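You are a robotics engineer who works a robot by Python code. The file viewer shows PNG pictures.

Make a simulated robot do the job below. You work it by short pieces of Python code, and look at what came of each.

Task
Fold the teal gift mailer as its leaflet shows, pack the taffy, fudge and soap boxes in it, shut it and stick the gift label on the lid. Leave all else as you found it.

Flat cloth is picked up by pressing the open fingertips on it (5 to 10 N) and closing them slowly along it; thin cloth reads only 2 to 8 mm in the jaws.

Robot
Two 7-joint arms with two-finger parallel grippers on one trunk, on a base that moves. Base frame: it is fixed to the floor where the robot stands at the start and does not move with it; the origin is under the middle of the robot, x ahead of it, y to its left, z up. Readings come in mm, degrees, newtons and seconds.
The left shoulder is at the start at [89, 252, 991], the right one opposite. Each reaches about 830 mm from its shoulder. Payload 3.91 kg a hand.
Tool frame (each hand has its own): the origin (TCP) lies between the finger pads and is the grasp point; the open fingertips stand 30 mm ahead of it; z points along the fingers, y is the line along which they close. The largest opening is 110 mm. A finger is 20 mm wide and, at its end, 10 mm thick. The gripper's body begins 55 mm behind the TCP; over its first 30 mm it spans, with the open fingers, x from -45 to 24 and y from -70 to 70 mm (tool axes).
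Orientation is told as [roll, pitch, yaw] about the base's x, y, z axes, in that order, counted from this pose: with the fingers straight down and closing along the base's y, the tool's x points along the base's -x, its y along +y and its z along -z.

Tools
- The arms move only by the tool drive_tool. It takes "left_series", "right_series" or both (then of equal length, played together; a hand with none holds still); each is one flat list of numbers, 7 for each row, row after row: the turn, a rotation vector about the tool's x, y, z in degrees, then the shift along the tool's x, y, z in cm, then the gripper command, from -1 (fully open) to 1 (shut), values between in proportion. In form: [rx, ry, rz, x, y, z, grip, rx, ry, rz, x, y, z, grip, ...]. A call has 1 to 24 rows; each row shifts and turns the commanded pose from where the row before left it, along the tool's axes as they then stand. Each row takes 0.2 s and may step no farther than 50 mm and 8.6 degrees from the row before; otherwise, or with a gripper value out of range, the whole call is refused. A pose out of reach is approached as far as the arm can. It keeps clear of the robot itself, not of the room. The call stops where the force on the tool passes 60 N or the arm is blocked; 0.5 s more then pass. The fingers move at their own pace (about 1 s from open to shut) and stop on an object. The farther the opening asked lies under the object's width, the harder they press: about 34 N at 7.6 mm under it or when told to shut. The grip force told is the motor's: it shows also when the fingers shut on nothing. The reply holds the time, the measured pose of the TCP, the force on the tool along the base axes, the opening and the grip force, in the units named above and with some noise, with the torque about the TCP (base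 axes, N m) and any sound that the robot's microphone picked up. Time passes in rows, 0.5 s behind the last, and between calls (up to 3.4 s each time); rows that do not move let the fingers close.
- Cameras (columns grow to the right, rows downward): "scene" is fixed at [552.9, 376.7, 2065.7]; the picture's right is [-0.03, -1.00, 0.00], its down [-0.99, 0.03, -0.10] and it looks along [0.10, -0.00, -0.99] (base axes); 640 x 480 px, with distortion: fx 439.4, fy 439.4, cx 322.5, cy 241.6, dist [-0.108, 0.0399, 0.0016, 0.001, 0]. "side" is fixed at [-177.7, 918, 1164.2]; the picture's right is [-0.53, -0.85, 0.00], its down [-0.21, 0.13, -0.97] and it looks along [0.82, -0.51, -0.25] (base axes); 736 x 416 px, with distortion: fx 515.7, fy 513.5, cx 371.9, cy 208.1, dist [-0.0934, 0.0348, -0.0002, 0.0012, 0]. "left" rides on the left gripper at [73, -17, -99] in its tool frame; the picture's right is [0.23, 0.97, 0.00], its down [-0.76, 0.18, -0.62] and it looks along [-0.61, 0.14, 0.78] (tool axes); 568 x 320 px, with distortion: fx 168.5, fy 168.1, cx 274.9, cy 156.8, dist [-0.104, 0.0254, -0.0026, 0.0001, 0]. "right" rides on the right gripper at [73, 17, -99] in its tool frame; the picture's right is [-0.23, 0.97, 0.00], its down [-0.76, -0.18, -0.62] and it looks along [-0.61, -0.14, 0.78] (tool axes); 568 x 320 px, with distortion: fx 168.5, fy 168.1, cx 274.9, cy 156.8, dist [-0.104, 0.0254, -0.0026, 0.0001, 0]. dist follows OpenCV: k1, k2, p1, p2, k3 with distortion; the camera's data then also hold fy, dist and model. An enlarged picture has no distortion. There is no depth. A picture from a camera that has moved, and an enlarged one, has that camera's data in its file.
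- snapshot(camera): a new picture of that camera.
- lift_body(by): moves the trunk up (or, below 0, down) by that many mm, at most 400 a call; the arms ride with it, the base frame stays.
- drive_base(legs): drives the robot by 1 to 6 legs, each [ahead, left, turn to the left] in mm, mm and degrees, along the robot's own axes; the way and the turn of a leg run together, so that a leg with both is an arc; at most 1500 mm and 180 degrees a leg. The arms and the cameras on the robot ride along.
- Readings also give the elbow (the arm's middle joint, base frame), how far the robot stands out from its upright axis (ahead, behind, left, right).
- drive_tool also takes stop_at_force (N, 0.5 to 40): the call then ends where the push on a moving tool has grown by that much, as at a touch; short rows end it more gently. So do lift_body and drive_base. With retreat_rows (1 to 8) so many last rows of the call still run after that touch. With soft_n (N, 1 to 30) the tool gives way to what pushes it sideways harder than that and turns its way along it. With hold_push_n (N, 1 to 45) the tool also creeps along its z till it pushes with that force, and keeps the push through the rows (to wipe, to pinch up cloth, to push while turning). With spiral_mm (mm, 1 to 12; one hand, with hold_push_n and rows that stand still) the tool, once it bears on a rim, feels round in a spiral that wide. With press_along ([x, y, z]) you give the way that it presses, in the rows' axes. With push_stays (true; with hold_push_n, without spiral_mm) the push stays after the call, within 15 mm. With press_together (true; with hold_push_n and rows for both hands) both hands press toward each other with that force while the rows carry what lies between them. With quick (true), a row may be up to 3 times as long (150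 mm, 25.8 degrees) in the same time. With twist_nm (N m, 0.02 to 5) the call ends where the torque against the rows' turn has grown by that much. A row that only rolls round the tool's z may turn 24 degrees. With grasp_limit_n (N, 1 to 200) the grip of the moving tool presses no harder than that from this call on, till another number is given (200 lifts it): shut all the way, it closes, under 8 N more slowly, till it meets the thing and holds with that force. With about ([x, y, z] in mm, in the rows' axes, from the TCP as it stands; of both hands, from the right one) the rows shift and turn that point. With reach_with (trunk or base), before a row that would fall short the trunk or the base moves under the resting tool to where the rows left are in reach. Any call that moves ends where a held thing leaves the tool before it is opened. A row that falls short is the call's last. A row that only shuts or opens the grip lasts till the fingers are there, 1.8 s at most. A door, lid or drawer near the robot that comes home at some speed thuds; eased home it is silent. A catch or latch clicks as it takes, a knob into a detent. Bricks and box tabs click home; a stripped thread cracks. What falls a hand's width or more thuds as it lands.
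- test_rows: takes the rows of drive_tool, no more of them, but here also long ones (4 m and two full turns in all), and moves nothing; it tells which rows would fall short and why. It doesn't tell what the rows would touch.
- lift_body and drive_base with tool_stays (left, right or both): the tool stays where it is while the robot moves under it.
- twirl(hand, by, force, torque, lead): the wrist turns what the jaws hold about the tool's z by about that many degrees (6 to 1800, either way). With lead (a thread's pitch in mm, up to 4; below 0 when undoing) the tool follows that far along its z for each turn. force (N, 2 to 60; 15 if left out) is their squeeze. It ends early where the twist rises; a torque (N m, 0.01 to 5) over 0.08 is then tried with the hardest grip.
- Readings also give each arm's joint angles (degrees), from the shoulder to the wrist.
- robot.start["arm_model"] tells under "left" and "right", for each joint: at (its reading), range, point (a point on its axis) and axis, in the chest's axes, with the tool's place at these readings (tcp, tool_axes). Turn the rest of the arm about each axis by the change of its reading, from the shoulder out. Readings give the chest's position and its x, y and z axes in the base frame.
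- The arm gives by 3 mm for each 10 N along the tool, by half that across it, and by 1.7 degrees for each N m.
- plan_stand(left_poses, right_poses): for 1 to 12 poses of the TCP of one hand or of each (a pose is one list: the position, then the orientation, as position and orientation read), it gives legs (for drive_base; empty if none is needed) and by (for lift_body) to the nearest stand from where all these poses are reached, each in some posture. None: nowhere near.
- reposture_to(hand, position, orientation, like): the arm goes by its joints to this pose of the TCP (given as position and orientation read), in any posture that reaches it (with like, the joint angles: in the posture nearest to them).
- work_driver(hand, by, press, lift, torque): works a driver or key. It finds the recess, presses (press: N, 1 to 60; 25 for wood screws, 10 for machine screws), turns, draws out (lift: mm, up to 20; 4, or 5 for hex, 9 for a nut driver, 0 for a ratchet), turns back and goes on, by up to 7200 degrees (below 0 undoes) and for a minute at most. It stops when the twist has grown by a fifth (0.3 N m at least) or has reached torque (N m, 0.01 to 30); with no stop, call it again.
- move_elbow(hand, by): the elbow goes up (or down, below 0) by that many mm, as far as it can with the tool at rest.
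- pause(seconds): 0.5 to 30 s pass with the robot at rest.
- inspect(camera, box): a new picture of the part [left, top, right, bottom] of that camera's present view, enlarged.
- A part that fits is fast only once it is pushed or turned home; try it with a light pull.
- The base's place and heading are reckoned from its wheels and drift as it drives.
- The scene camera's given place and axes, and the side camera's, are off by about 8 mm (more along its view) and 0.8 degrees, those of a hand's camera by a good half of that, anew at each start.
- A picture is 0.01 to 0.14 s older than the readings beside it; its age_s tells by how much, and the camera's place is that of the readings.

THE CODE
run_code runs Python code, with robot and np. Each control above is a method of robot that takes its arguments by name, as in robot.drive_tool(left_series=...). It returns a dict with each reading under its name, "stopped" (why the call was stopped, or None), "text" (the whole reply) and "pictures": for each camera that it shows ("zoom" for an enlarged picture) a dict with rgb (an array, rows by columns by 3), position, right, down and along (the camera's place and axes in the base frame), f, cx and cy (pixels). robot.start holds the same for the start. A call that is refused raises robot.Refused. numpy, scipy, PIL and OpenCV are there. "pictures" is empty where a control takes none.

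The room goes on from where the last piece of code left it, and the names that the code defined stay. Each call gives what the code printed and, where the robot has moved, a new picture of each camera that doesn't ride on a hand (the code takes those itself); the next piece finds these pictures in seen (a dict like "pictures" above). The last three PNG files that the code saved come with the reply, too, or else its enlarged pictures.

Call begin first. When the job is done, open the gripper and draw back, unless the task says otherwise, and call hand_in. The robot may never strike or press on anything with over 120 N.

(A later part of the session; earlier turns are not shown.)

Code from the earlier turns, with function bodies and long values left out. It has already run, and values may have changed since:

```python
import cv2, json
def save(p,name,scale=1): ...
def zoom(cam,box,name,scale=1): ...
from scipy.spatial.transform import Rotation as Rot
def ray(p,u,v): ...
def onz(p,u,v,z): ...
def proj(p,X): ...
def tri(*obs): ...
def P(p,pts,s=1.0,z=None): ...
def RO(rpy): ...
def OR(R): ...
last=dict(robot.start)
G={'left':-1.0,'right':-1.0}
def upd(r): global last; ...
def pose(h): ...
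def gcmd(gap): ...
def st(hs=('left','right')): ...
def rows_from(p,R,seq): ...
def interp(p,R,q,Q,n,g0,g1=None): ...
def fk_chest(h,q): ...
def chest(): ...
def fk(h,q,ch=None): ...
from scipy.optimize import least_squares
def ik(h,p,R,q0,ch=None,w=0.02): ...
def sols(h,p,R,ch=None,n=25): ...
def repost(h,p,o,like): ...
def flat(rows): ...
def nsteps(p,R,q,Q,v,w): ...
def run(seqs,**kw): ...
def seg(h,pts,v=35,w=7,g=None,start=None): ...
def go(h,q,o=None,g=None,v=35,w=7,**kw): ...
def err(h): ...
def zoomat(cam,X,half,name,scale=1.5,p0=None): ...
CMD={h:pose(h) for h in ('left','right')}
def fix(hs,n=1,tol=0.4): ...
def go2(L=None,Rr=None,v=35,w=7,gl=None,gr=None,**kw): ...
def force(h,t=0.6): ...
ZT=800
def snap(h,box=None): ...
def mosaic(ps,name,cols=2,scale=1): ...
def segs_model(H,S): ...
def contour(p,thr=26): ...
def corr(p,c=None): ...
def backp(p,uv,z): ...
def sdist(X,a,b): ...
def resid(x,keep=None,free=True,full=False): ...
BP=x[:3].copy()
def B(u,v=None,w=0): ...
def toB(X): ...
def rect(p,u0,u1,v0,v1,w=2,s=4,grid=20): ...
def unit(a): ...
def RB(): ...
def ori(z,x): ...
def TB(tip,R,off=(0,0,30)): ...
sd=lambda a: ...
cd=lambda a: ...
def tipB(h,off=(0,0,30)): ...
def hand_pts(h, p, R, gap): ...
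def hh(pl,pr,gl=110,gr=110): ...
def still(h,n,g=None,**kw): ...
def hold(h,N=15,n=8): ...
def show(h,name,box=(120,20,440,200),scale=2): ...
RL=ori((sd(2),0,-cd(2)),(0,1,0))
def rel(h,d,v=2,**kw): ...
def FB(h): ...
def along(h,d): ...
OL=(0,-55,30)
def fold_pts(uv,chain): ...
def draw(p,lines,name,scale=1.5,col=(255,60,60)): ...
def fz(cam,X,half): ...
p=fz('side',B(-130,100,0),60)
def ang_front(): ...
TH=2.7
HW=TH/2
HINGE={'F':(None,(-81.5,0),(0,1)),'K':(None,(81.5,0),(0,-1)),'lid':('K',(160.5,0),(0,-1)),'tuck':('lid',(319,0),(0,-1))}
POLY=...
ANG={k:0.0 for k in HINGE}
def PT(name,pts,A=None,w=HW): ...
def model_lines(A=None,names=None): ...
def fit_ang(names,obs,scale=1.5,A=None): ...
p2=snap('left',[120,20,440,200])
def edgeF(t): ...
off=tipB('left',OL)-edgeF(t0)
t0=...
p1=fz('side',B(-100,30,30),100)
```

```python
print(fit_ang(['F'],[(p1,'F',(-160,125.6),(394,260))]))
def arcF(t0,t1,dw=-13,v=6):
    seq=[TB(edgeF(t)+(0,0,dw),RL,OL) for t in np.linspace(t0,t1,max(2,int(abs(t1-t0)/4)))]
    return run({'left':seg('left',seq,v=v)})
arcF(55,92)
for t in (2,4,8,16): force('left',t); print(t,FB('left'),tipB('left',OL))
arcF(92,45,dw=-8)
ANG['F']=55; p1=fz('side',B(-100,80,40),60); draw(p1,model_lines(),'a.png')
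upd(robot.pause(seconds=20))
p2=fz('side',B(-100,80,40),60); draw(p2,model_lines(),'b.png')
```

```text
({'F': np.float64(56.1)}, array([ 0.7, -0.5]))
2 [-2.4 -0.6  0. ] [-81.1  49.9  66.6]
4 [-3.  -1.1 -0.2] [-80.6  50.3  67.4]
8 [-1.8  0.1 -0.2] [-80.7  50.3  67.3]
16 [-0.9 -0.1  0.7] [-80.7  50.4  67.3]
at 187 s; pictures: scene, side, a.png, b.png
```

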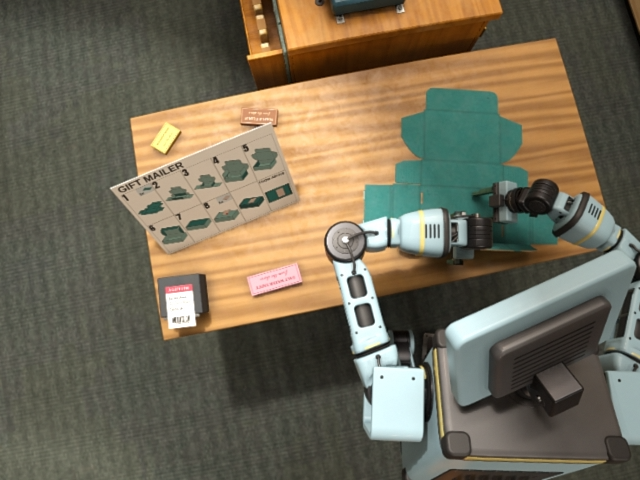

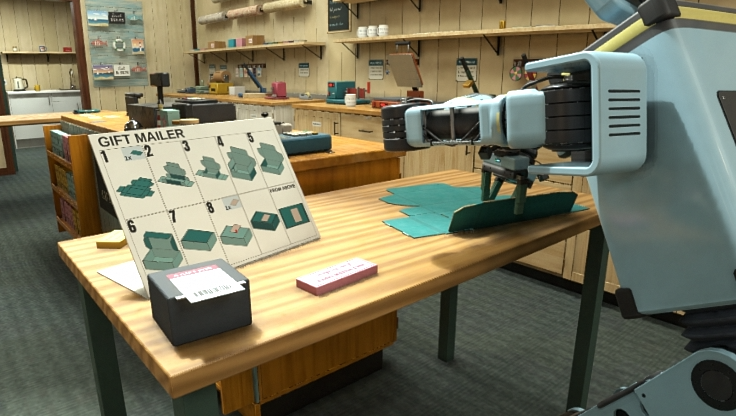

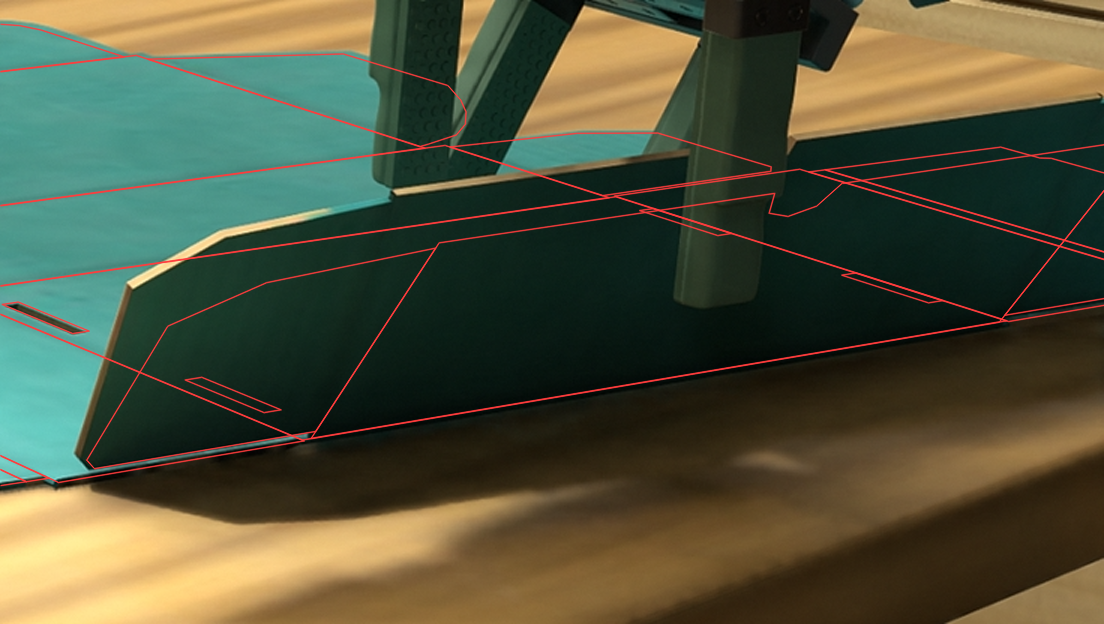

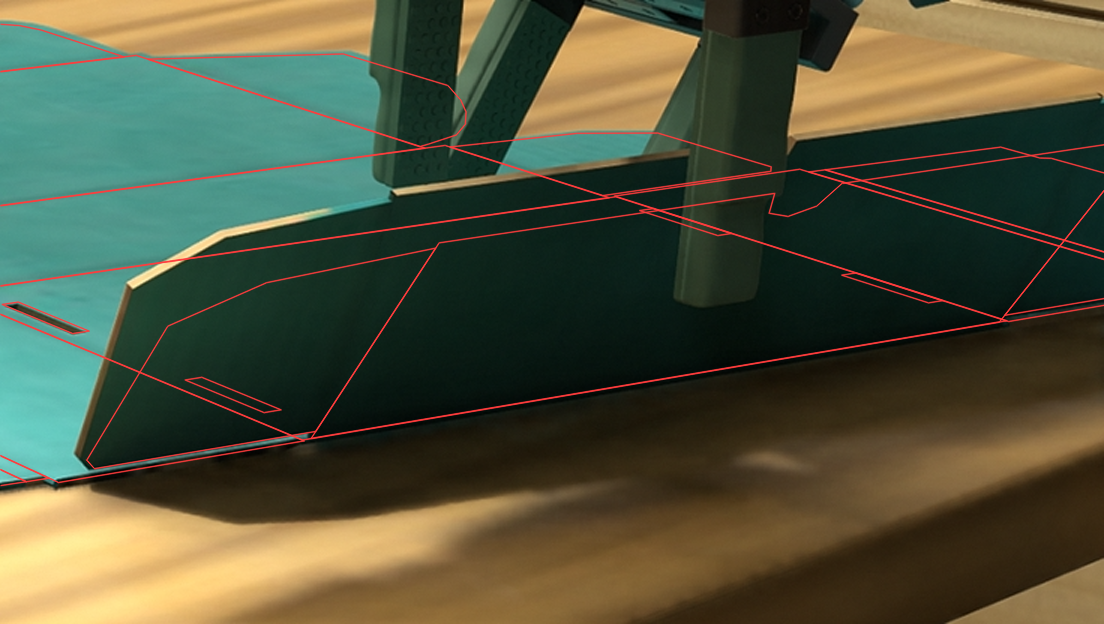

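```python
print(fit_ang(['F'],[(p2,'F',(-160,125.6),(392,193))]))
arcF(50,92)
for t in (30,30): force('left',t); print(t,FB('left'),tipB('left',OL))
arcF(92,60,dw=-8)
ANG['F']=80; p1=fz('side',B(-100,80,40),60); draw(p1,model_lines(),'a.png')
```

```text
({'F': np.float64(69.9)}, array([ 1.5, -1.6]))
30 [-0.9  0.7 -2.2] [-80.1  49.1  66.7]
30 [-2.1  0.2  0.3] [-80.1  49.1  66.8]
at 255 s; pictures: scene, side, a.png
```

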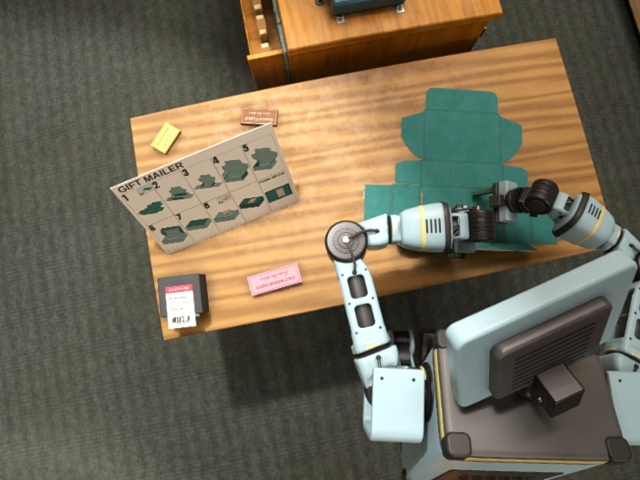

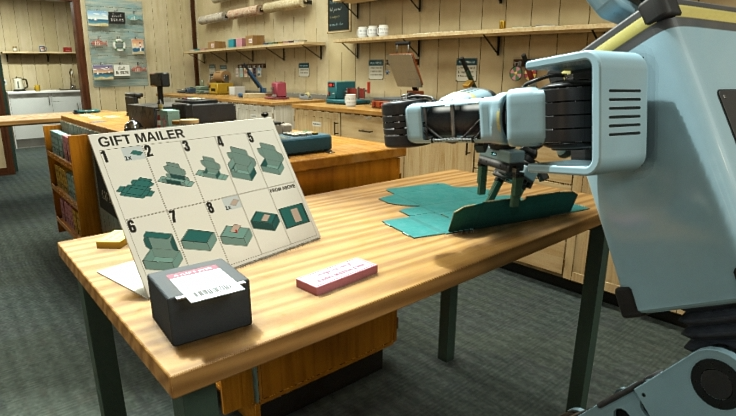

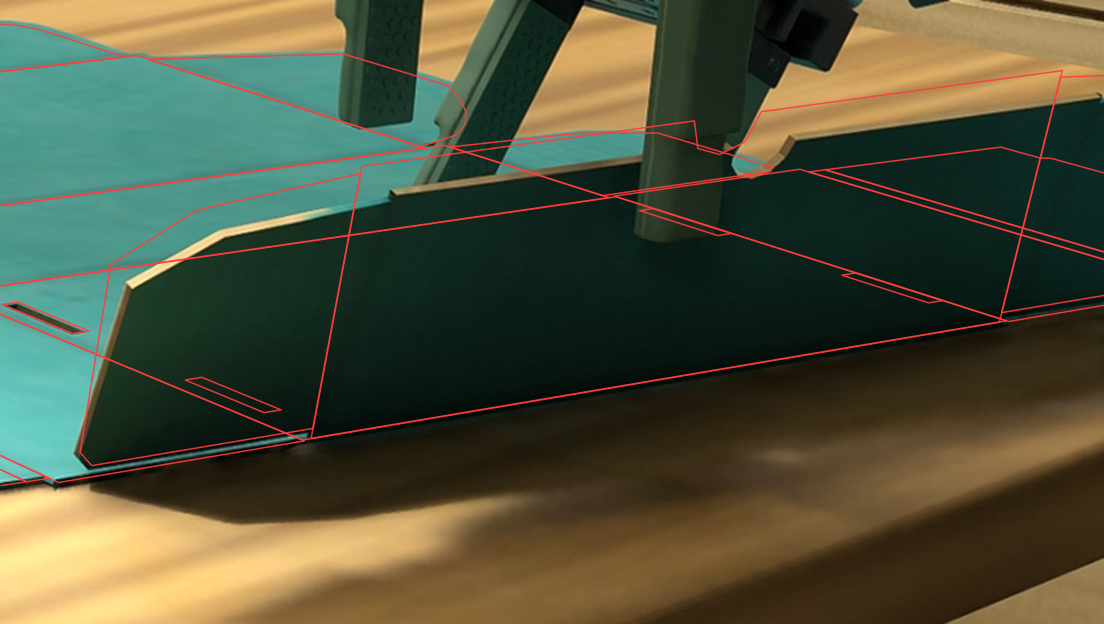

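```python
ANG['F']=70
def release(h,d=(0,0,30),v=8):
    rel(h,d,v=v); fix(h)
release('right',(0,-10,60)); go('right',[660,-380,1000],[0,0,30])
rel('left',(-5,0,50),v=15)
t=70; zd=(cd(t),0,-sd(t)); RG=ori(zd,(0,1,0))
def onF(r,v,t=None):
    t=ANG['F'] if t is None else t
    return np.array([-81.5-r*cd(t),v,HW+r*sd(t)])
go('left',*TB(onF(110,45),RG),g=gcmd(30)); go('left',*TB(onF(45,45),RG),v=10); fix('left',2); print(tipB('left'),onF(45,45)); st(['left'])
p=snap('left',[120,20,440,200]); draw(p,model_lines(),'a.png',2)
```

```text
Traceback (most recent call last):
  File "code25", line 5, in <module>
    release('right',(0,-10,60)); go('right',[660,-380,1000],[0,0,30])
    ~~~~~~~^^^^^^^^^^^^^^^^^^^^
  File "code25", line 4, in release
    rel(h,d,v=v); fix(h)
                  ~~~^^^
  File "code12", line 9, in fix
    assert np.linalg.norm(e[:3])<12, e
           ^^^^^^^^^^^^^^^^^^^^^^^^
AssertionError: [  0.9   1.  -13.5  -0.3   0.   -0.2]
at 256 s; pictures: scene, side
```

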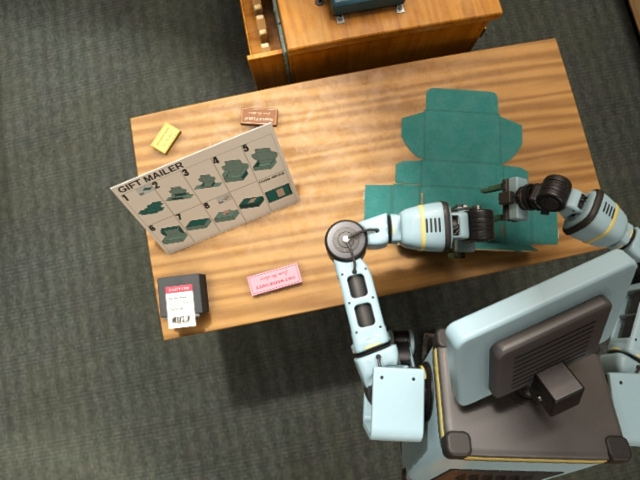

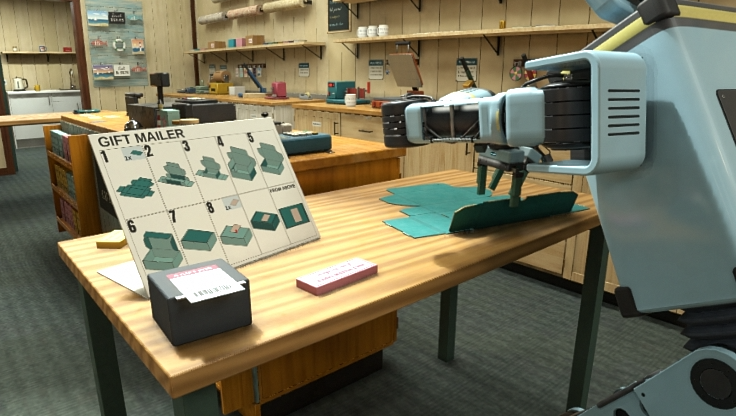

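```python
def sync(h):
    CMD[h]=pose(h)
def release(h,d=(0,0,30),v=8):
    rel(h,d,v=v); sync(h)
sync('right'); rel('right',(0,-30,80),v=25); go('right',[660,-380,1000],[0,0,30])
rel('left',(-5,0,50),v=15)
t=70; zd=(cd(t),0,-sd(t)); RG=ori(zd,(0,1,0))
def onF(r,v,t=None):
    t=ANG['F'] if t is None else t
    return np.array([-81.5-r*cd(t),v,HW+r*sd(t)])
go('left',*TB(onF(110,45),RG),g=gcmd(30)); go('left',*TB(onF(45,45),RG),v=10); fix('left',2); print(tipB('left'),onF(45,45)); st(['left'])
p=snap('left',[120,20,440,200]); _=draw(p,model_lines(),'a.png',2)
```

```text
[-96.6  45.3  43.8] [-96.9  45.   43.6]
left p [654.5   6.1 872. ] o [ 20.    0.2 -93.7] F [ 0.5  0.5 -0.5] gap 29.8 gf 0.1 J [112  23 -94 125  62 -93  14]
at 266 s; pictures: scene, side, a.png
```

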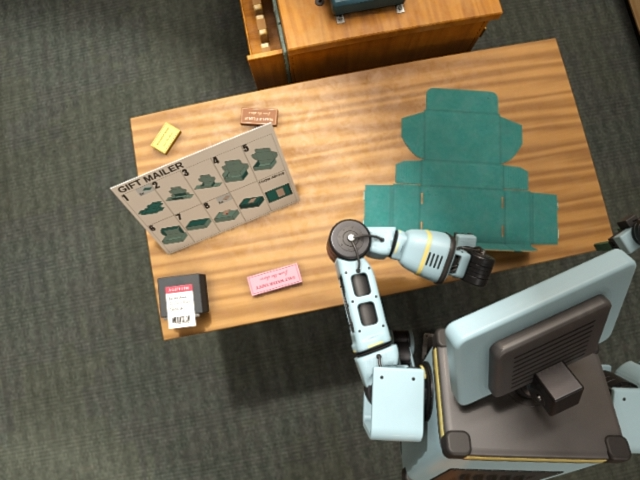

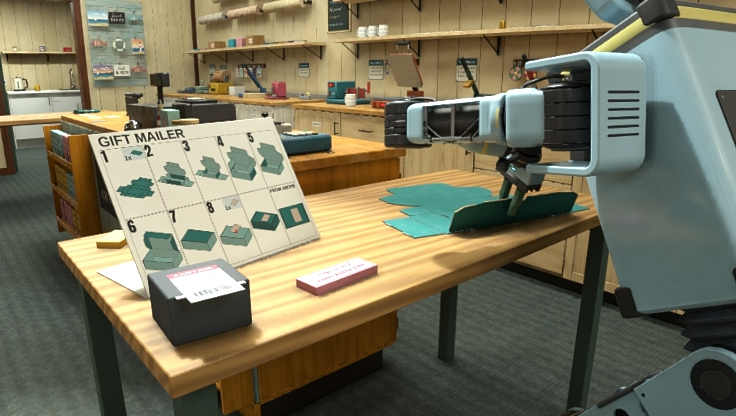

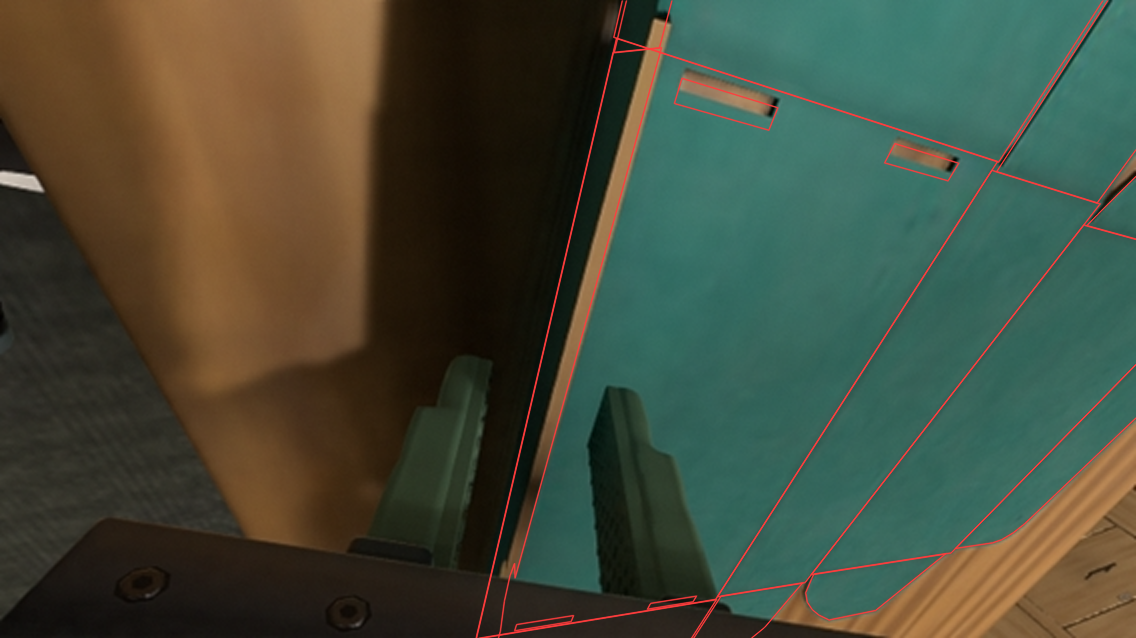

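```python
def grip(h,gap,n=1,**kw):
    r=still(h,n,g=gcmd(gap),**kw); return r
def carry(h,new,v=10,w=2.5,dz=0):
    global BP
    new=np.array(new,float); p,R=CMD[h]; loc=toB(p); Rl=RB().T@R; old=BP.copy(); seq=[]
    n=int(max(2,np.ceil(abs(new[2]-old[2])/w),np.ceil(np.linalg.norm(new[:2]-old[:2])/v)))
    for i in range(1,n+1):
        BP=old+(new-old)*i/n; seq.append((B(loc)+[0,0,dz],RB()@Rl,G[h]))
    r=run({h:seq}); return r
grip('left',0,grasp_limit_n=25); st(['left'])
carry('left',[750,-10,-94.5]); st(['left'])
p=fz('scene',B(100,0,0),140); _=draw(p,model_lines(),'a.png',1.5)
```

```text
left p [654.5   5.9 872.1] o [ 20.    0.2 -93.8] F [0.5 0.  0.5] gap 2.6 gf 20.2 J [112  23 -94 125  61 -93  13]
left p [804.4  91.9 871.7] o [ 20.3   0.2 175.5] F [0.7 0.6 0. ] gap 2.6 gf 20.4 J [ 114   39  -92   92   98  -69 -130]
at 275 s; pictures: scene, side, a.png
```

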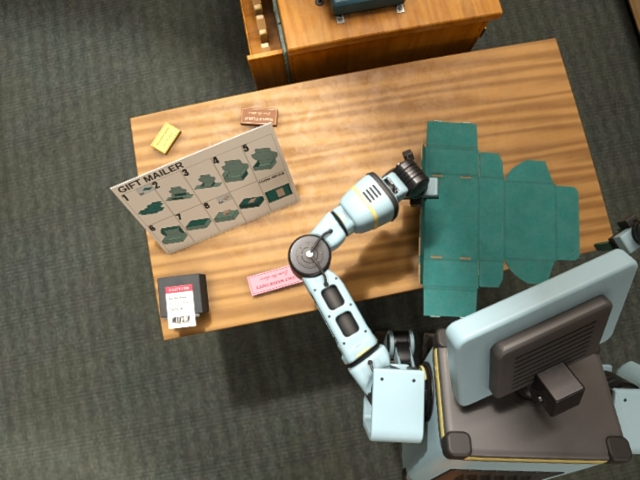

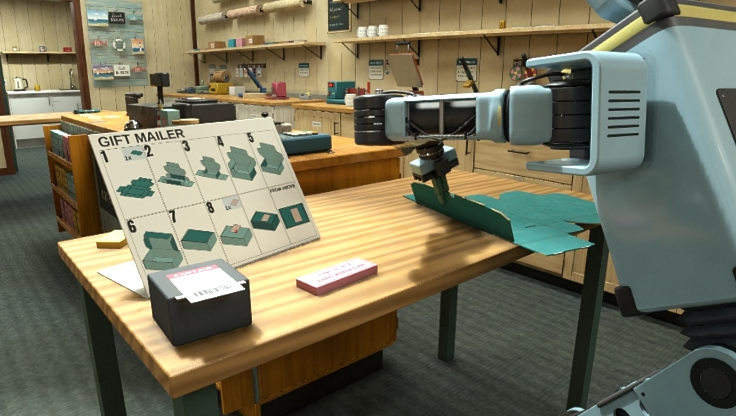

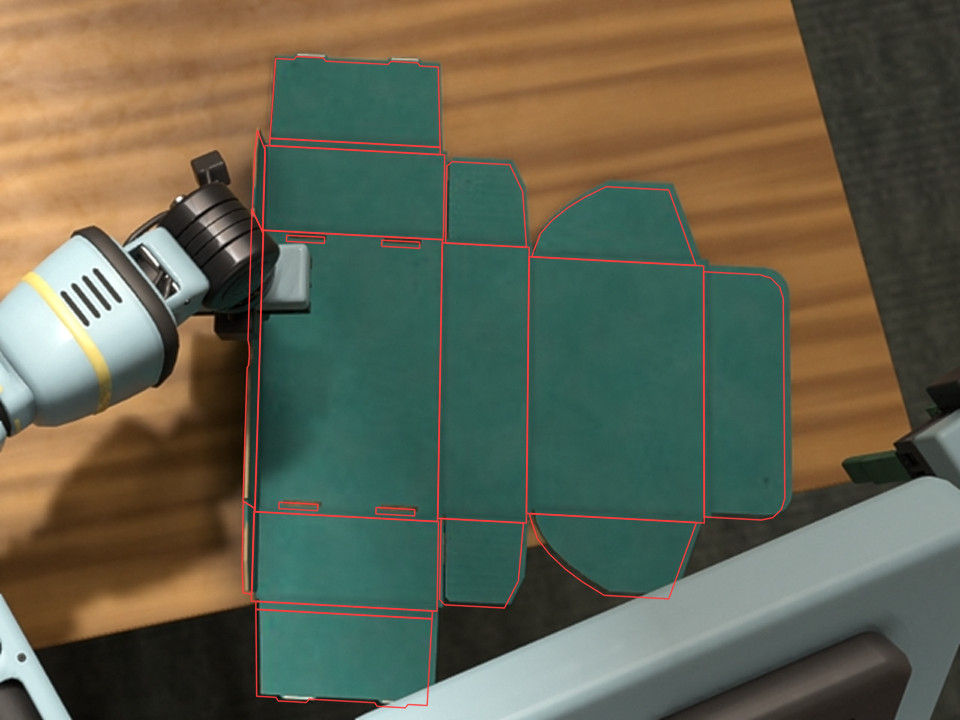

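```python
def rotB(pR,o,ax,ang):
    Q=Rot.from_rotvec(RB()@unit(ax)*ang,degrees=True).as_matrix(); O=B(o)
    return (O+Q@(pR[0]-O),Q@pR[1])
def chk(h,poses,q=None):
    q=np.array(last[h+'_joint angles']) if q is None else q
    for p,R in [t[:2] for t in poses]:
        q,e=ik(h,p,R,q); print(h,np.round(p),np.round(q),round(e,1),'elbow',np.round(fk(h,q)[2][3]))
def test(h,poses):
    seq=[(t[0],t[1],G[h]) for t in poses]
    try: print(robot.test_rows(**{h+'_series':flat(rows_from(*CMD[h],seq))})['text'])
    except robot.Refused as e: print('refused',e)
LG=CMD['left']
def liftpose(b,fl=0):
    a=rotB(LG,(-81.5,0,HW),(0,1,0),-fl); return rotB(a,(81.5,0,HW),(0,1,0),b)
PL=[liftpose(b,min(12,b*.3)) for b in range(10,81,10)]
chk('left',PL); test('left',PL)
RH=ori((-sd(35),0,-cd(35)),(1,0,0)); ph=TB((118,0,2.7),RH,(10,0,30))
chk('right',[ph]); print([round(hh(a,ph,3,100)) for a in PL])
```

```text
left [802.  82. 903.] [ 119.   35.  -93.   92.   97.  -76. -124.] 0.0 elbow [ 633.  380. 1106.]
left [801.  66. 932.] [ 124.   30.  -95.   90.   97.  -83. -120.] 0.0 elbow [ 644.  350. 1130.]
left [799.  45. 958.] [ 128.   23.  -96.   86.   98.  -89. -117.] 0.0 elbow [ 653.  313. 1153.]
left [797.  19. 980.] [ 131.   15.  -97.   81.   98.  -96. -116.] 0.0 elbow [ 657.  269. 1171.]
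left [795. -13. 998.] [ 134.    4.  -99.   71.   99. -103. -116.] 0.0 elbow [ 655.  205. 1185.]
left [ 792.  -49. 1009.] [ 134.   -8. -103.   57.   97. -111. -119.] 0.0 elbow [ 640.  135. 1186.]
left [ 789.  -85. 1014.] [ 136.  -22. -114.   40.  101. -114. -127.] 5.5 elbow [ 607.   62. 1182.]
left [ 786. -122. 1012.] [ 135.  -22. -110.   46.   94. -114. -123.] 43.4 elbow [ 607.   62. 1180.]
left hand would fall short: row 7, 8 (row 7: the arm would meet the robot's body; short by 31.0 mm and 8.0 degrees; no clear posture reaches the last pose from here; it does with the base 0.0 mm ahead and -200.0 to the left; it does with the tool turned by [-22.0, -12.0, -16.0] degrees about the base axes; with reach_with the robot looks for a place from which the rows are in reach)
right [ 740. -137.  833.] [ 99.  40. -83. 100.  94. -57. -37.] 0.0 elbow [ 532. -479. 1016.]
[190, 176, 152, 127, 94, 54, 7, -35]
at 275 s; pictures: scene, side
```

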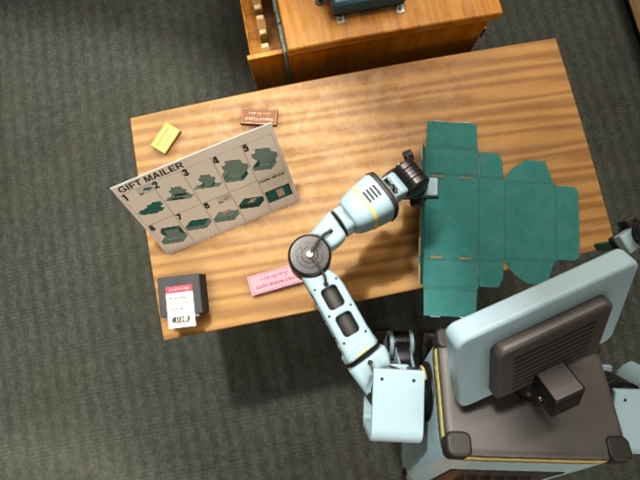

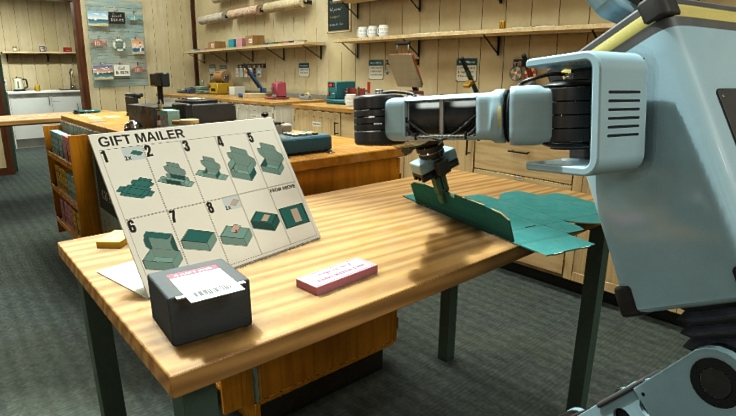

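```python
def model_segs(A=None,names=None):
    a=[];b=[]
    for L in model_lines(A,names):
        L=np.array(L,float); a.append(L[:-1]); b.append(L[1:])
    return np.vstack(a),np.vstack(b)
def pin(p,X):
    d=X-p['position']; z=np.maximum(d@p['along'],5); return np.stack([d@p['right']/z*p['f']+p['cx'],d@p['down']/z*p['f']+p['cy']],1),z
def locate(pics,free=(),names=None,pose_free=True,ths=(10,4,2),apply=True,thr=26):
    global BP
    qs=[corr(p) for p in pics]; cts=[contour(p,thr) for p in pics]
    def res(x,keep=None):
        bp=BP+(x[:3] if pose_free else 0); A={n:ANG[n]+x[3+i] for i,n in enumerate(free)}
        a,b=model_segs(A,names); Q=Rot.from_euler('z',bp[2],degrees=True); o=[bp[0],bp[1],ZT]; a=Q.apply(a)+o; b=Q.apply(b)+o; out=[]
        for k,(q,c) in enumerate(zip(qs,cts)):
            (ua,za),(ub,zb)=pin(q,a),pin(q,b); ok=(za>20)&(zb>20)&(np.linalg.norm(ua-ub,axis=1)>1e-3)
            c=c if keep is None else c[keep[k]]
            d,kk=sdist(c,ua[ok],ub[ok]); out.append(d*((za+zb)[ok][kk]/2)/q['f'])
        return out if keep is None else np.concatenate(out+[x*0.02])
    x=np.zeros(3+len(free))
    for th in ths:
        keep=[np.abs(d)<th for d in res(x)]
        x=least_squares(res,x,args=(keep,),loss='soft_l1',f_scale=th/4,max_nfev=15).x
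    r=res(x); print('locate d',np.round(x,2).tolist(),'n',[int(k.sum()) for k in keep],'med',[round(float(np.median(np.abs(d[k]))),2) for d,k in zip(r,keep)])
    if apply:
        if pose_free: BP=BP+x[:3]
        for i,n in enumerate(free): ANG[n]+=x[3+i]
    return x
p=fz('scene',B(100,0,0),140); locate([p],apply=False); locate([p],free=['K'],apply=False)
RH=ori((-sd(40),0,-cd(40)),(1,0,0))
go('right',*TB((130,0,80),RH,(10,0,30)),g=gcmd(100)); go('right',*TB((118,0,14),RH,(10,0,30)),v=15); fix('right')
hold('right',25,14); print(tipB('right',(10,0,30)),FB('right'),FB('left'))
p=fz('scene',B(100,0,0),140); locate([p]); _=draw(p,model_lines(),'a.png',1.5)
```

```text
locate d [0.0, 0.0, 0.0] n [162] med [1.06]
locate d [0.0, 0.0, 0.0, 0.0] n [162] med [1.06]
[117.5   0.6   2.5] [ 3.2 -5.3 25.2] [-0.6  3.  -0.7]
locate d [0.0, 0.0, 0.0] n [277] med [0.93]
at 283 s; pictures: scene, side, a.png
```

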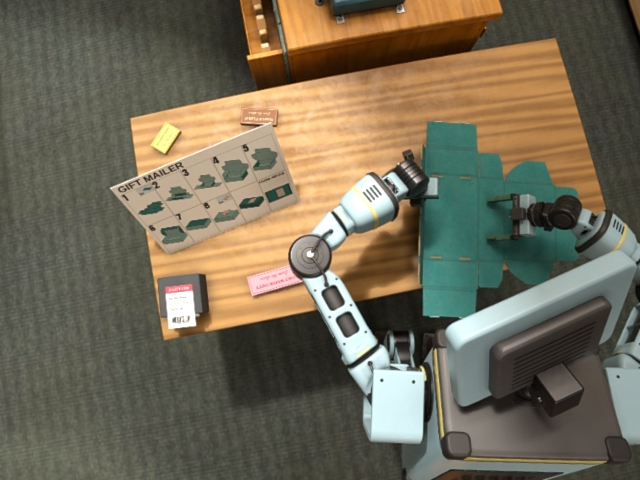

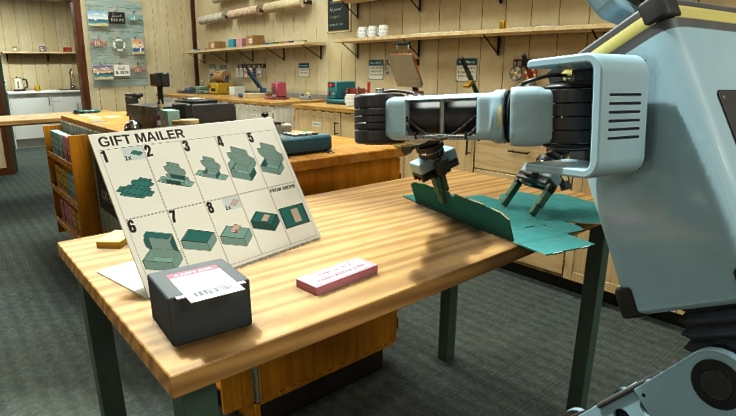

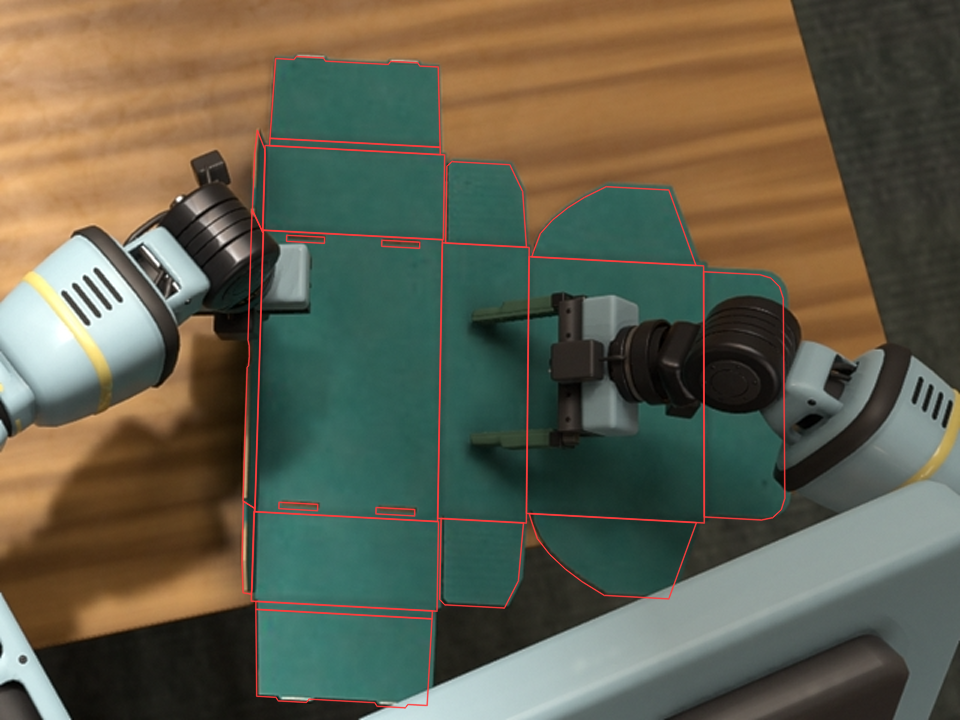

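```python
_sd0=sdist
def sdist(X,a,b):
    d,k=_sd0(X,a,b); return np.abs(d),k
locate([p])
LG=CMD['left']
def lift_to(b0,b1,step=2.5):
    n=int(np.ceil(abs(b1-b0)/step)); 
    return run({'left':[liftpose(b,min(10,b*.3))+(G['left'],) for b in np.linspace(b0,b1,n+1)[1:]]})
b0=0
for b1 in (10,20,35,50,60):
    r=lift_to(b0,b1); b0=b1; print(b1,FB('left'),np.array(last['left_moment']),FB('right'),np.round(err('left'),1))
    if r['stopped'] or np.linalg.norm(FB('left'))>14: break
save(fz('side',B(50,0,80),130),'a.png',1.5)
```

```text
locate d [0.0, 0.0, 0.0] n [277] med [0.93]
10 [ 0.9  2.5 -1.9] [-0.1  0.1  0.1] [ 2.4 -4.5 24.8] [ 1.3 -0.6 -0.5  0.2 -0.1  0. ]
20 [-1.5  3.6 -2.1] [ 0.1 -0.1  0.2] [ 3.3 -5.5 24.7] [-0.6 -0.4 -0.7  0.4 -0.1  0. ]
35 [-2.   4.2 -1.1] [0.2 0.4 0.2] [ 3.  -6.1 25.4] [-1.1 -0.2 -0.3  0.4 -0.2  0.3]
50 [-1.   2.3 -0.7] [0.2 0.  0.2] [ 1.6 -3.5 24.3] [ 0.5 -0.3 -0.5  0.5 -0.1  0.1]
60 [-1.6  3.7 -1.8] [0.1 0.1 0.2] [ 2.7 -4.6 24.9] [ 0.2  0.  -0.9  0.3 -0.2  0.1]
at 289 s; pictures: scene, side, a.png
```

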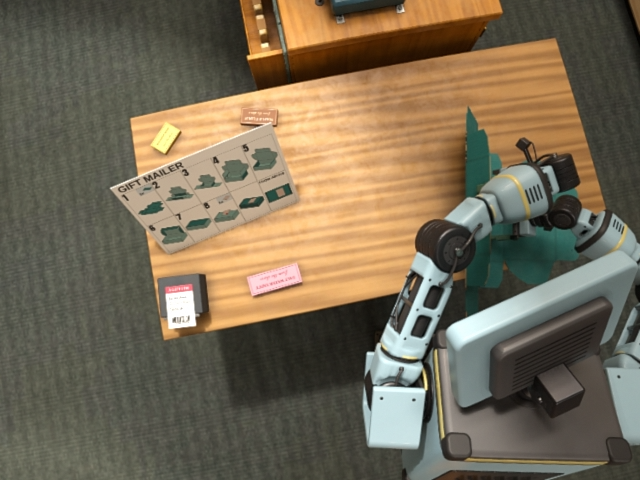

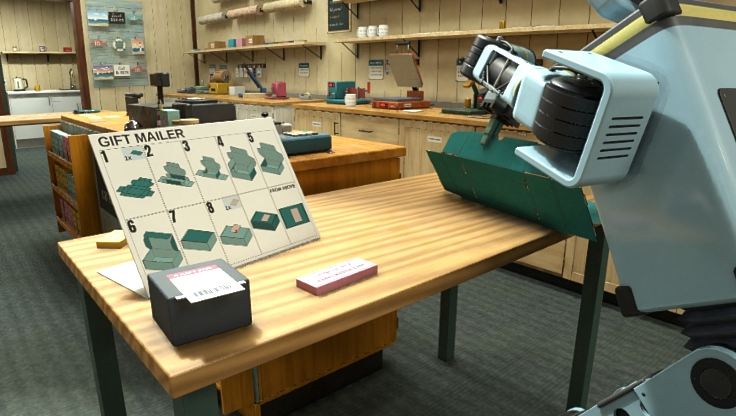

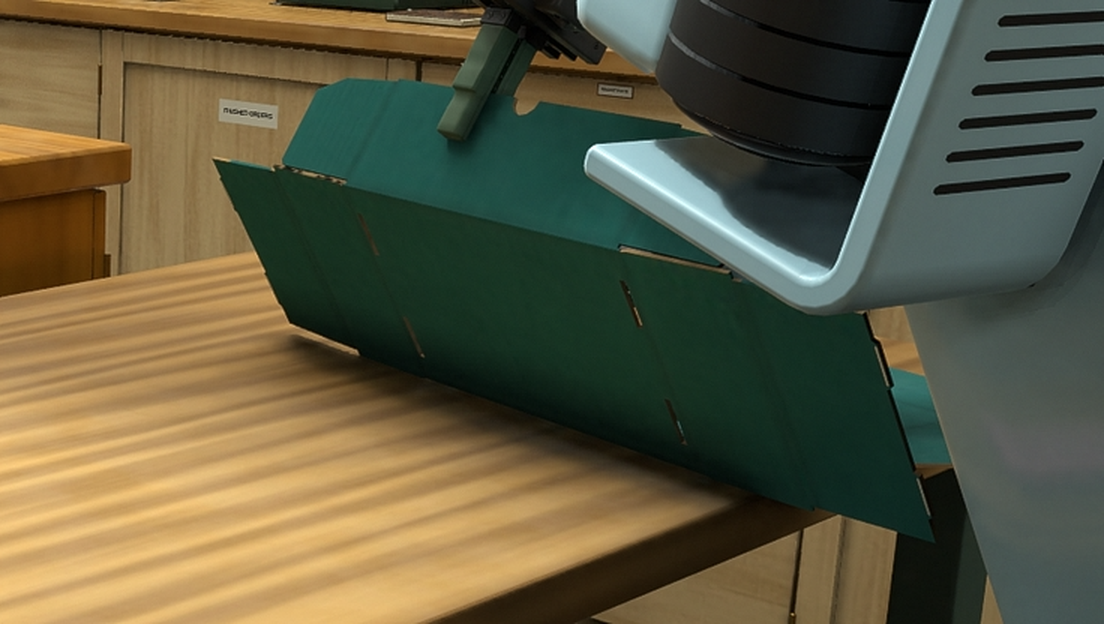

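```python
force('left',20); print(FB('left'))
lift_to(60,40); print(FB('left'))
release('right',(5,0,25)); rel('right',(170,0,60),v=25); go('right',[690,-520,1060],CMD['right'][1]); st(['right'])
lift_to(40,0); print(FB('left'),err('left'))
ANG['K']=38
p=fz('scene',B(100,0,0),140); p2=fz('side',B(100,0,80),130)
def locate(pics,free=(),names=None,pose_free=True,ths=(10,4,2),apply=True,thr=26):
    global BP
    qs=[corr(p) for p in pics]; cts=[contour(p,thr) for p in pics]
    def res(x,keep=None):
        bp=BP+(x[:3] if pose_free else 0); A={n:ANG[n]+x[3+i] for i,n in enumerate(free)}
        a,b=model_segs(A,names); Q=Rot.from_euler('z',bp[2],degrees=True); o=[bp[0],bp[1],ZT]; a=Q.apply(a)+o; b=Q.apply(b)+o; out=[]
        for k,(q,c) in enumerate(zip(qs,cts)):
            (ua,za),(ub,zb)=pin(q,a),pin(q,b); ok=(za>20)&(zb>20)&(np.linalg.norm(ua-ub,axis=1)>1e-3)
            c=c if keep is None else c[keep[k]]
            d,kk=sdist(c,ua[ok],ub[ok]); out.append(d*np.median(za)/q['f'])
        return out if keep is None else np.concatenate(out+[x*0.05])
    x=np.zeros(3+len(free))
    for th in ths:
        for it in range(5):
            keep=[d<th for d in res(x)]; r0=res(x,keep)
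            J=np.stack([(res(x+0.02*e,keep)-r0)/0.02 for e in np.eye(len(x))],1); w=1/np.sqrt(1+(r0/(th/3))**2)
            x=x-np.clip(np.linalg.lstsq(J*w[:,None],r0*w,rcond=None)[0],-5,5)
    r=res(x); print('locate d',np.round(x,2).tolist(),'n',[int(k.sum()) for k in keep],'med',[round(float(np.median(d[k])),2) for d,k in zip(r,keep) if k.any()])
    if apply:
        if pose_free: BP=BP+x[:3]
        for i,n in enumerate(free): ANG[n]+=x[3+i]
    return x
locate([p],free=['K']); print(ANG['K']); _=draw(p,model_lines(),'a.png',1.5); _=draw(p2,model_lines(),'b.png',1.5)
```

```text
[-0.6  3.3  0. ]
[-2.2 -1.4  1.6]
right p [ 693.3 -520.9 1059.1] o [ -0.1 -40.   85.4] F [-0.6 -0.3  0.7] gap 100.3 gf 0.0 J [ 112   71  -62   72  123 -105  -78]
[-0.3 -0.9  2. ] [ 1.4 -0.3  0.4 -0.  -0.4 -0.3]
locate d [1.2, -2.1, -0.25, -4.36] n [376] med [0.52]
33.63548931879122
at 320 s; pictures: scene, side, a.png, b.png
```

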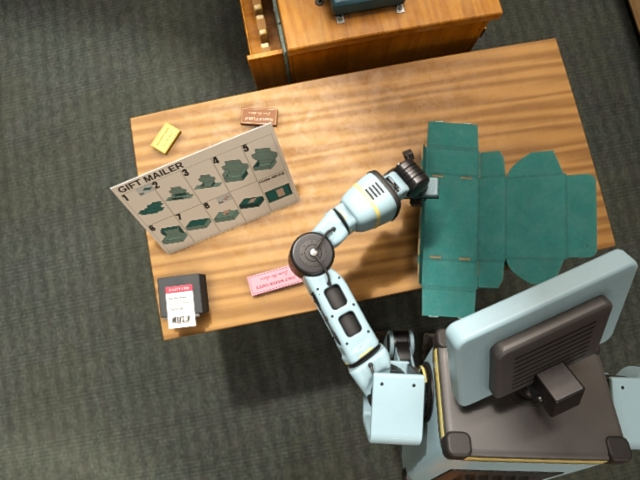

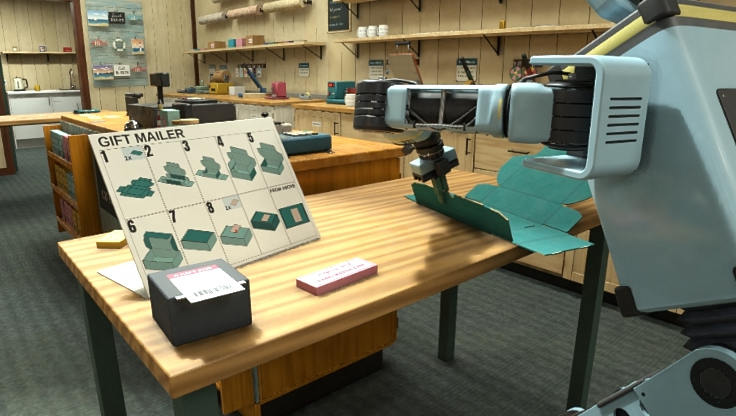

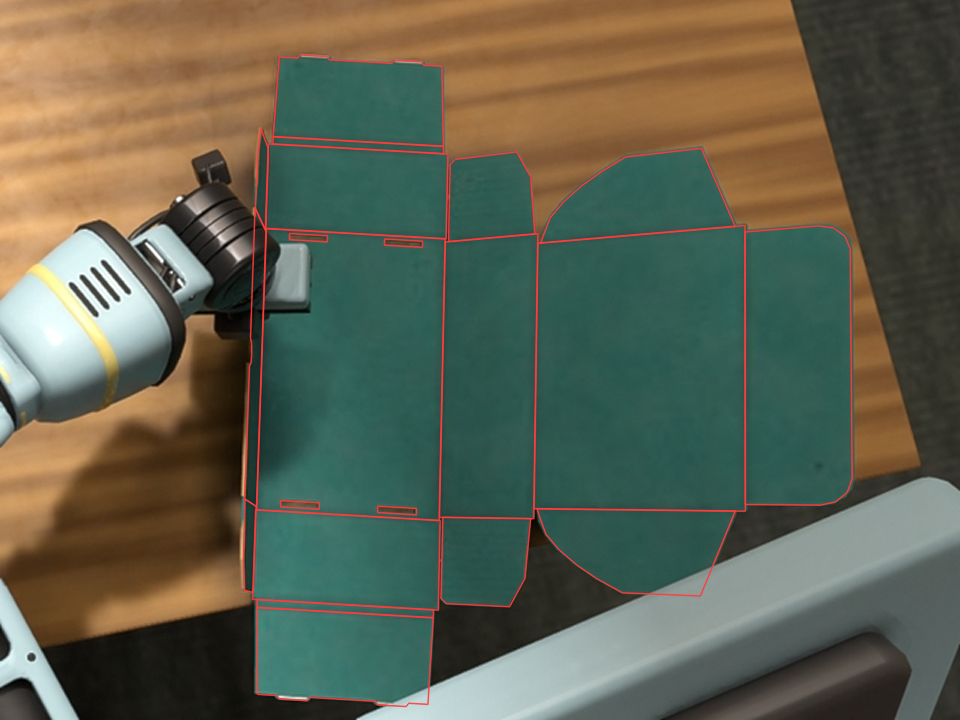

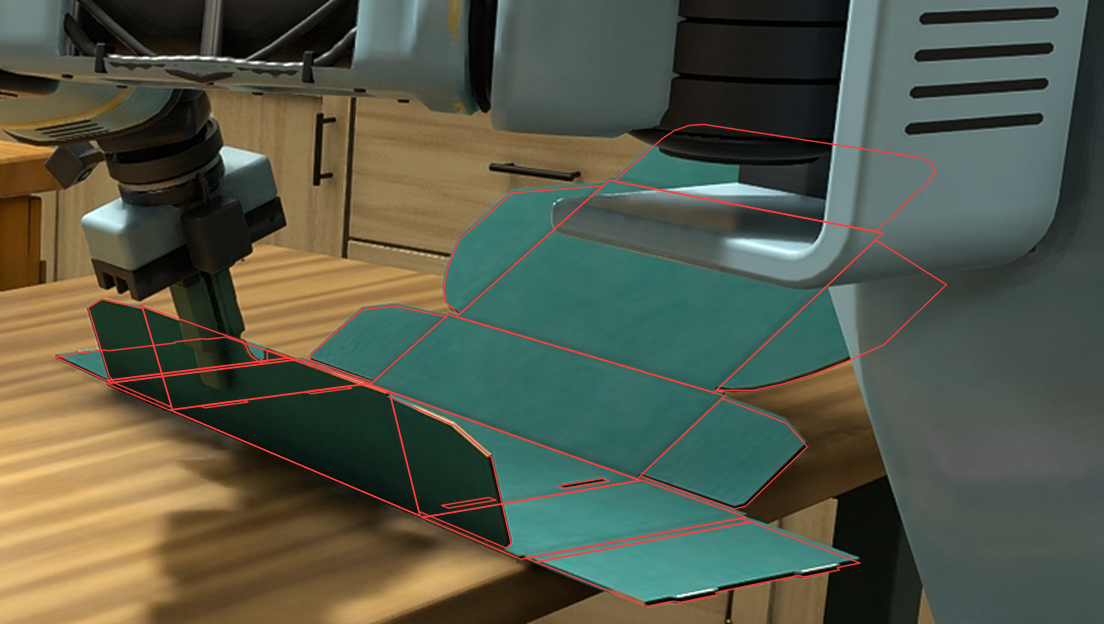

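```python
def panel_samples(n,step=6):
    P_=np.array(POLY[n],float); lo,hi=P_.min(0),P_.max(0)
    g=np.array([(a,b) for a in np.arange(lo[0],hi[0],step) for b in np.arange(lo[1],hi[1],step) if cv2.pointPolygonTest(P_.astype(np.float32),(float(a),float(b)),False)>=0]).reshape(-1,2)
    e=np.vstack([np.linspace(P_[i],P_[(i+1)%len(P_)],max(2,int(np.linalg.norm(P_[i]-P_[(i+1)%len(P_)])/3))) for i in range(len(P_))])
    return np.vstack([g,e])
SAMP={n:panel_samples(n) for n in POLY}
def boxd(X,lo,hi):
    lo=np.array(lo);hi=np.array(hi); d=np.maximum(lo-X,X-hi); return np.linalg.norm(np.maximum(d,0),axis=1)+np.minimum(d.max(1),0)
def hand_sdf(h,X,gap):
    g=gap/2; cy=-17 if h=='left' else 17; Y=X.copy(); Y[:,1]=np.abs(Y[:,1])
    d={'fing':np.minimum(boxd(Y,(-10,g,5),(10,g+10,30)),boxd(Y,(-11,g,-55),(11,g+13,5))),
       'body':np.minimum.reduce([boxd(X,(-25,-58,-104),(25,58,-55)),boxd(X,(-45,-20,-100),(0,20,-66)),boxd(Y,(-13,0,-68),(13,g+15,-48))]),
       'cam':np.minimum(np.linalg.norm(X-[78,cy,-106],axis=1)-21,boxd(X,(25,cy-8,-122),(70,cy+8,-105)))}
    rr=np.hypot(X[:,0],X[:,1]); a=np.stack([rr-72,np.maximum(-265-X[:,2],X[:,2]+117)],1)
    d['drum']=np.linalg.norm(np.maximum(a,0),axis=1)+np.minimum(a.max(1),0); return d
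def clear(h,pR,gap,A=None,thr=15,skip=()):
    p,R=pR[:2]; out=[]
    for n in POLY:
        X=PT(n,SAMP[n],A)@RB().T+[BP[0],BP[1],ZT]
        for k,d in hand_sdf(h,(X-p)@R,gap).items():
            if d.min()<thr and (k,n) not in skip and k not in skip: out.append(f'{k}-{n}:{d.min()-HW:.0f}')
    zz=R[2]; s=np.hypot(zz[0],zz[1]); low=min(p[2]+zz[2]*z-72*s for z in(-117,-265))-ZT
    lb=min(p[2]+zz@np.array([a,b,c]) for a in(-25,25) for b in(-max(58,gap/2+15),max(58,gap/2+15)) for c in(-55,-104))-ZT
    lc=p[2]+zz@np.array([78,-17 if h=='left' else 17,-106])-21-ZT
    for k,d in(('drum',low),('body',lb),('cam',lc)):
        if d<thr: out.append(f'{k}-table:{d:.0f}')
    return out
def onK(r,v,t,side=-1): # point on back wall plane, outer face for side=-1
    return np.array([81.5+r*cd(t)-side*HW*sd(t),v,HW+r*sd(t)+side*HW*cd(t)])
def RP(pitch): return ori((-cd(pitch),0,-sd(pitch)),(0,1,0))
print(RB().T@RP(0))
OT=(0,10,30) if RP(0)[2,1]>0 else (0,-10,30)
pre=TB((400,0,102),RP(0),OT); con=TB(onK(182,0,33.6)+(6,0,0),RP(0),OT)
print(clear('right',pre,0),clear('right',con,0)); 
mid=TB((420,0,200),RP(30),OT); print(clear('right',mid,0))
chk('right',[mid,pre,con]); test('right',[mid,pre,con])
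```

```text
[[-0.  0. -1.]
 [ 1.  0.  0.]
 [ 0. -1.  0.]]
[] ['fing-lid:3', 'body-tuck:11']
[]
right [ 714. -462. 1006.] [  90.   68.  -48.   75.  136.  -94. -170.] 0.0 elbow [ 399. -578. 1052.]
right [ 716. -441.  892.] [  59.   33.   11.   60.  115. -114. -171.] 3.6 elbow [ 434. -467.  881.]
right [ 729. -281.  891.] [  51.   20.    6.   84.  109.  -98. -162.] 0.0 elbow [ 421. -393.  827.]
every row is in reach
at 320 s; pictures: scene, side
```

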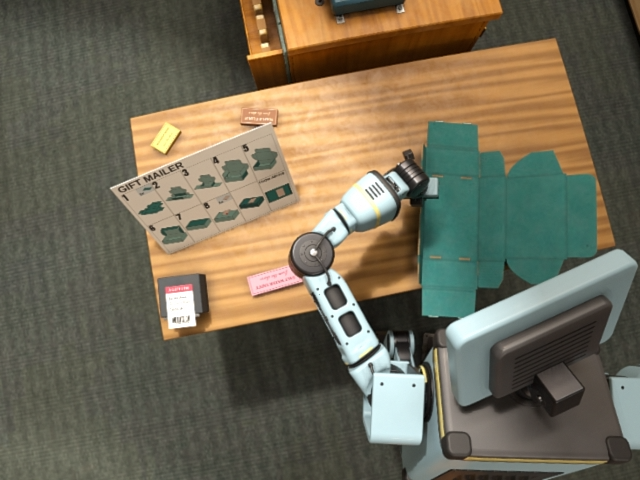

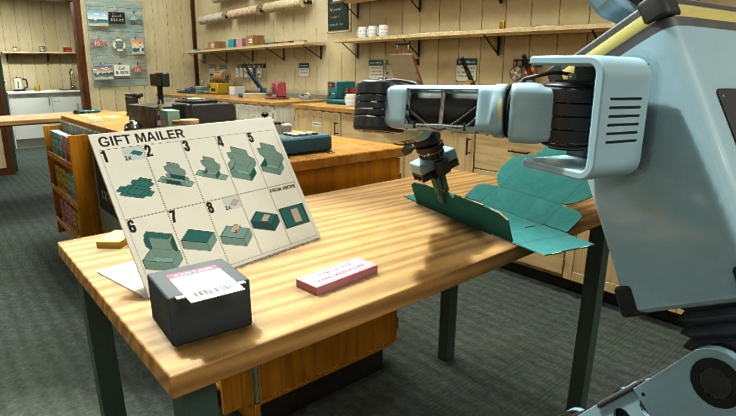

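```python
def RP(pitch): return ori((-cd(pitch),0,-sd(pitch)),(0,-1,0))
OT=(0,10,30) if RP(0)[2,1]>0 else (0,-10,30)
pre=TB((370,0,102),RP(0),OT); con=TB(onK(182,0,33.6)+(8,0,0),RP(0),OT); mid=TB((410,0,200),RP(30),OT)
chk('right',[mid,pre,con]); test('right',[mid,pre,con])
def pathclear(h,seq,gap,A=None,thr=8,skip=()):
    bad=[(i,c) for i,s in enumerate(seq) for c in [clear(h,s,gap,A,thr,skip)] if c]; return bad
s=seg('right',[mid,pre],g=1.0); print(pathclear('right',s,100))
run({'right':seg('right',[mid],g=1.0)}); st(['right']); print(last['right_elbow'])
```

```text
right [ 715. -452. 1006.] [107.  72. -75.  77. 145. -88.   5.] 0.0 elbow [ 394. -584. 1087.]
right [ 718. -411.  892.] [ 73.  59. -55.  65. 163. -89. -15.] 0.0 elbow [ 410. -552.  980.]
right [ 729. -283.  891.] [ 71.  55. -57.  83. 160. -68. -12.] 0.0 elbow [ 420. -539.  962.]
every row is in reach
[]
right p [ 715.6 -452.8 1004.2] o [60.1 -0.1 -4.4] F [ 0.2  0.2 -0.2] gap 0.0 gf 27.2 J [106  72 -73  76 145 -88   5]
[393.5, -581.8, 1079.4]
at 324 s; pictures: scene, side
```

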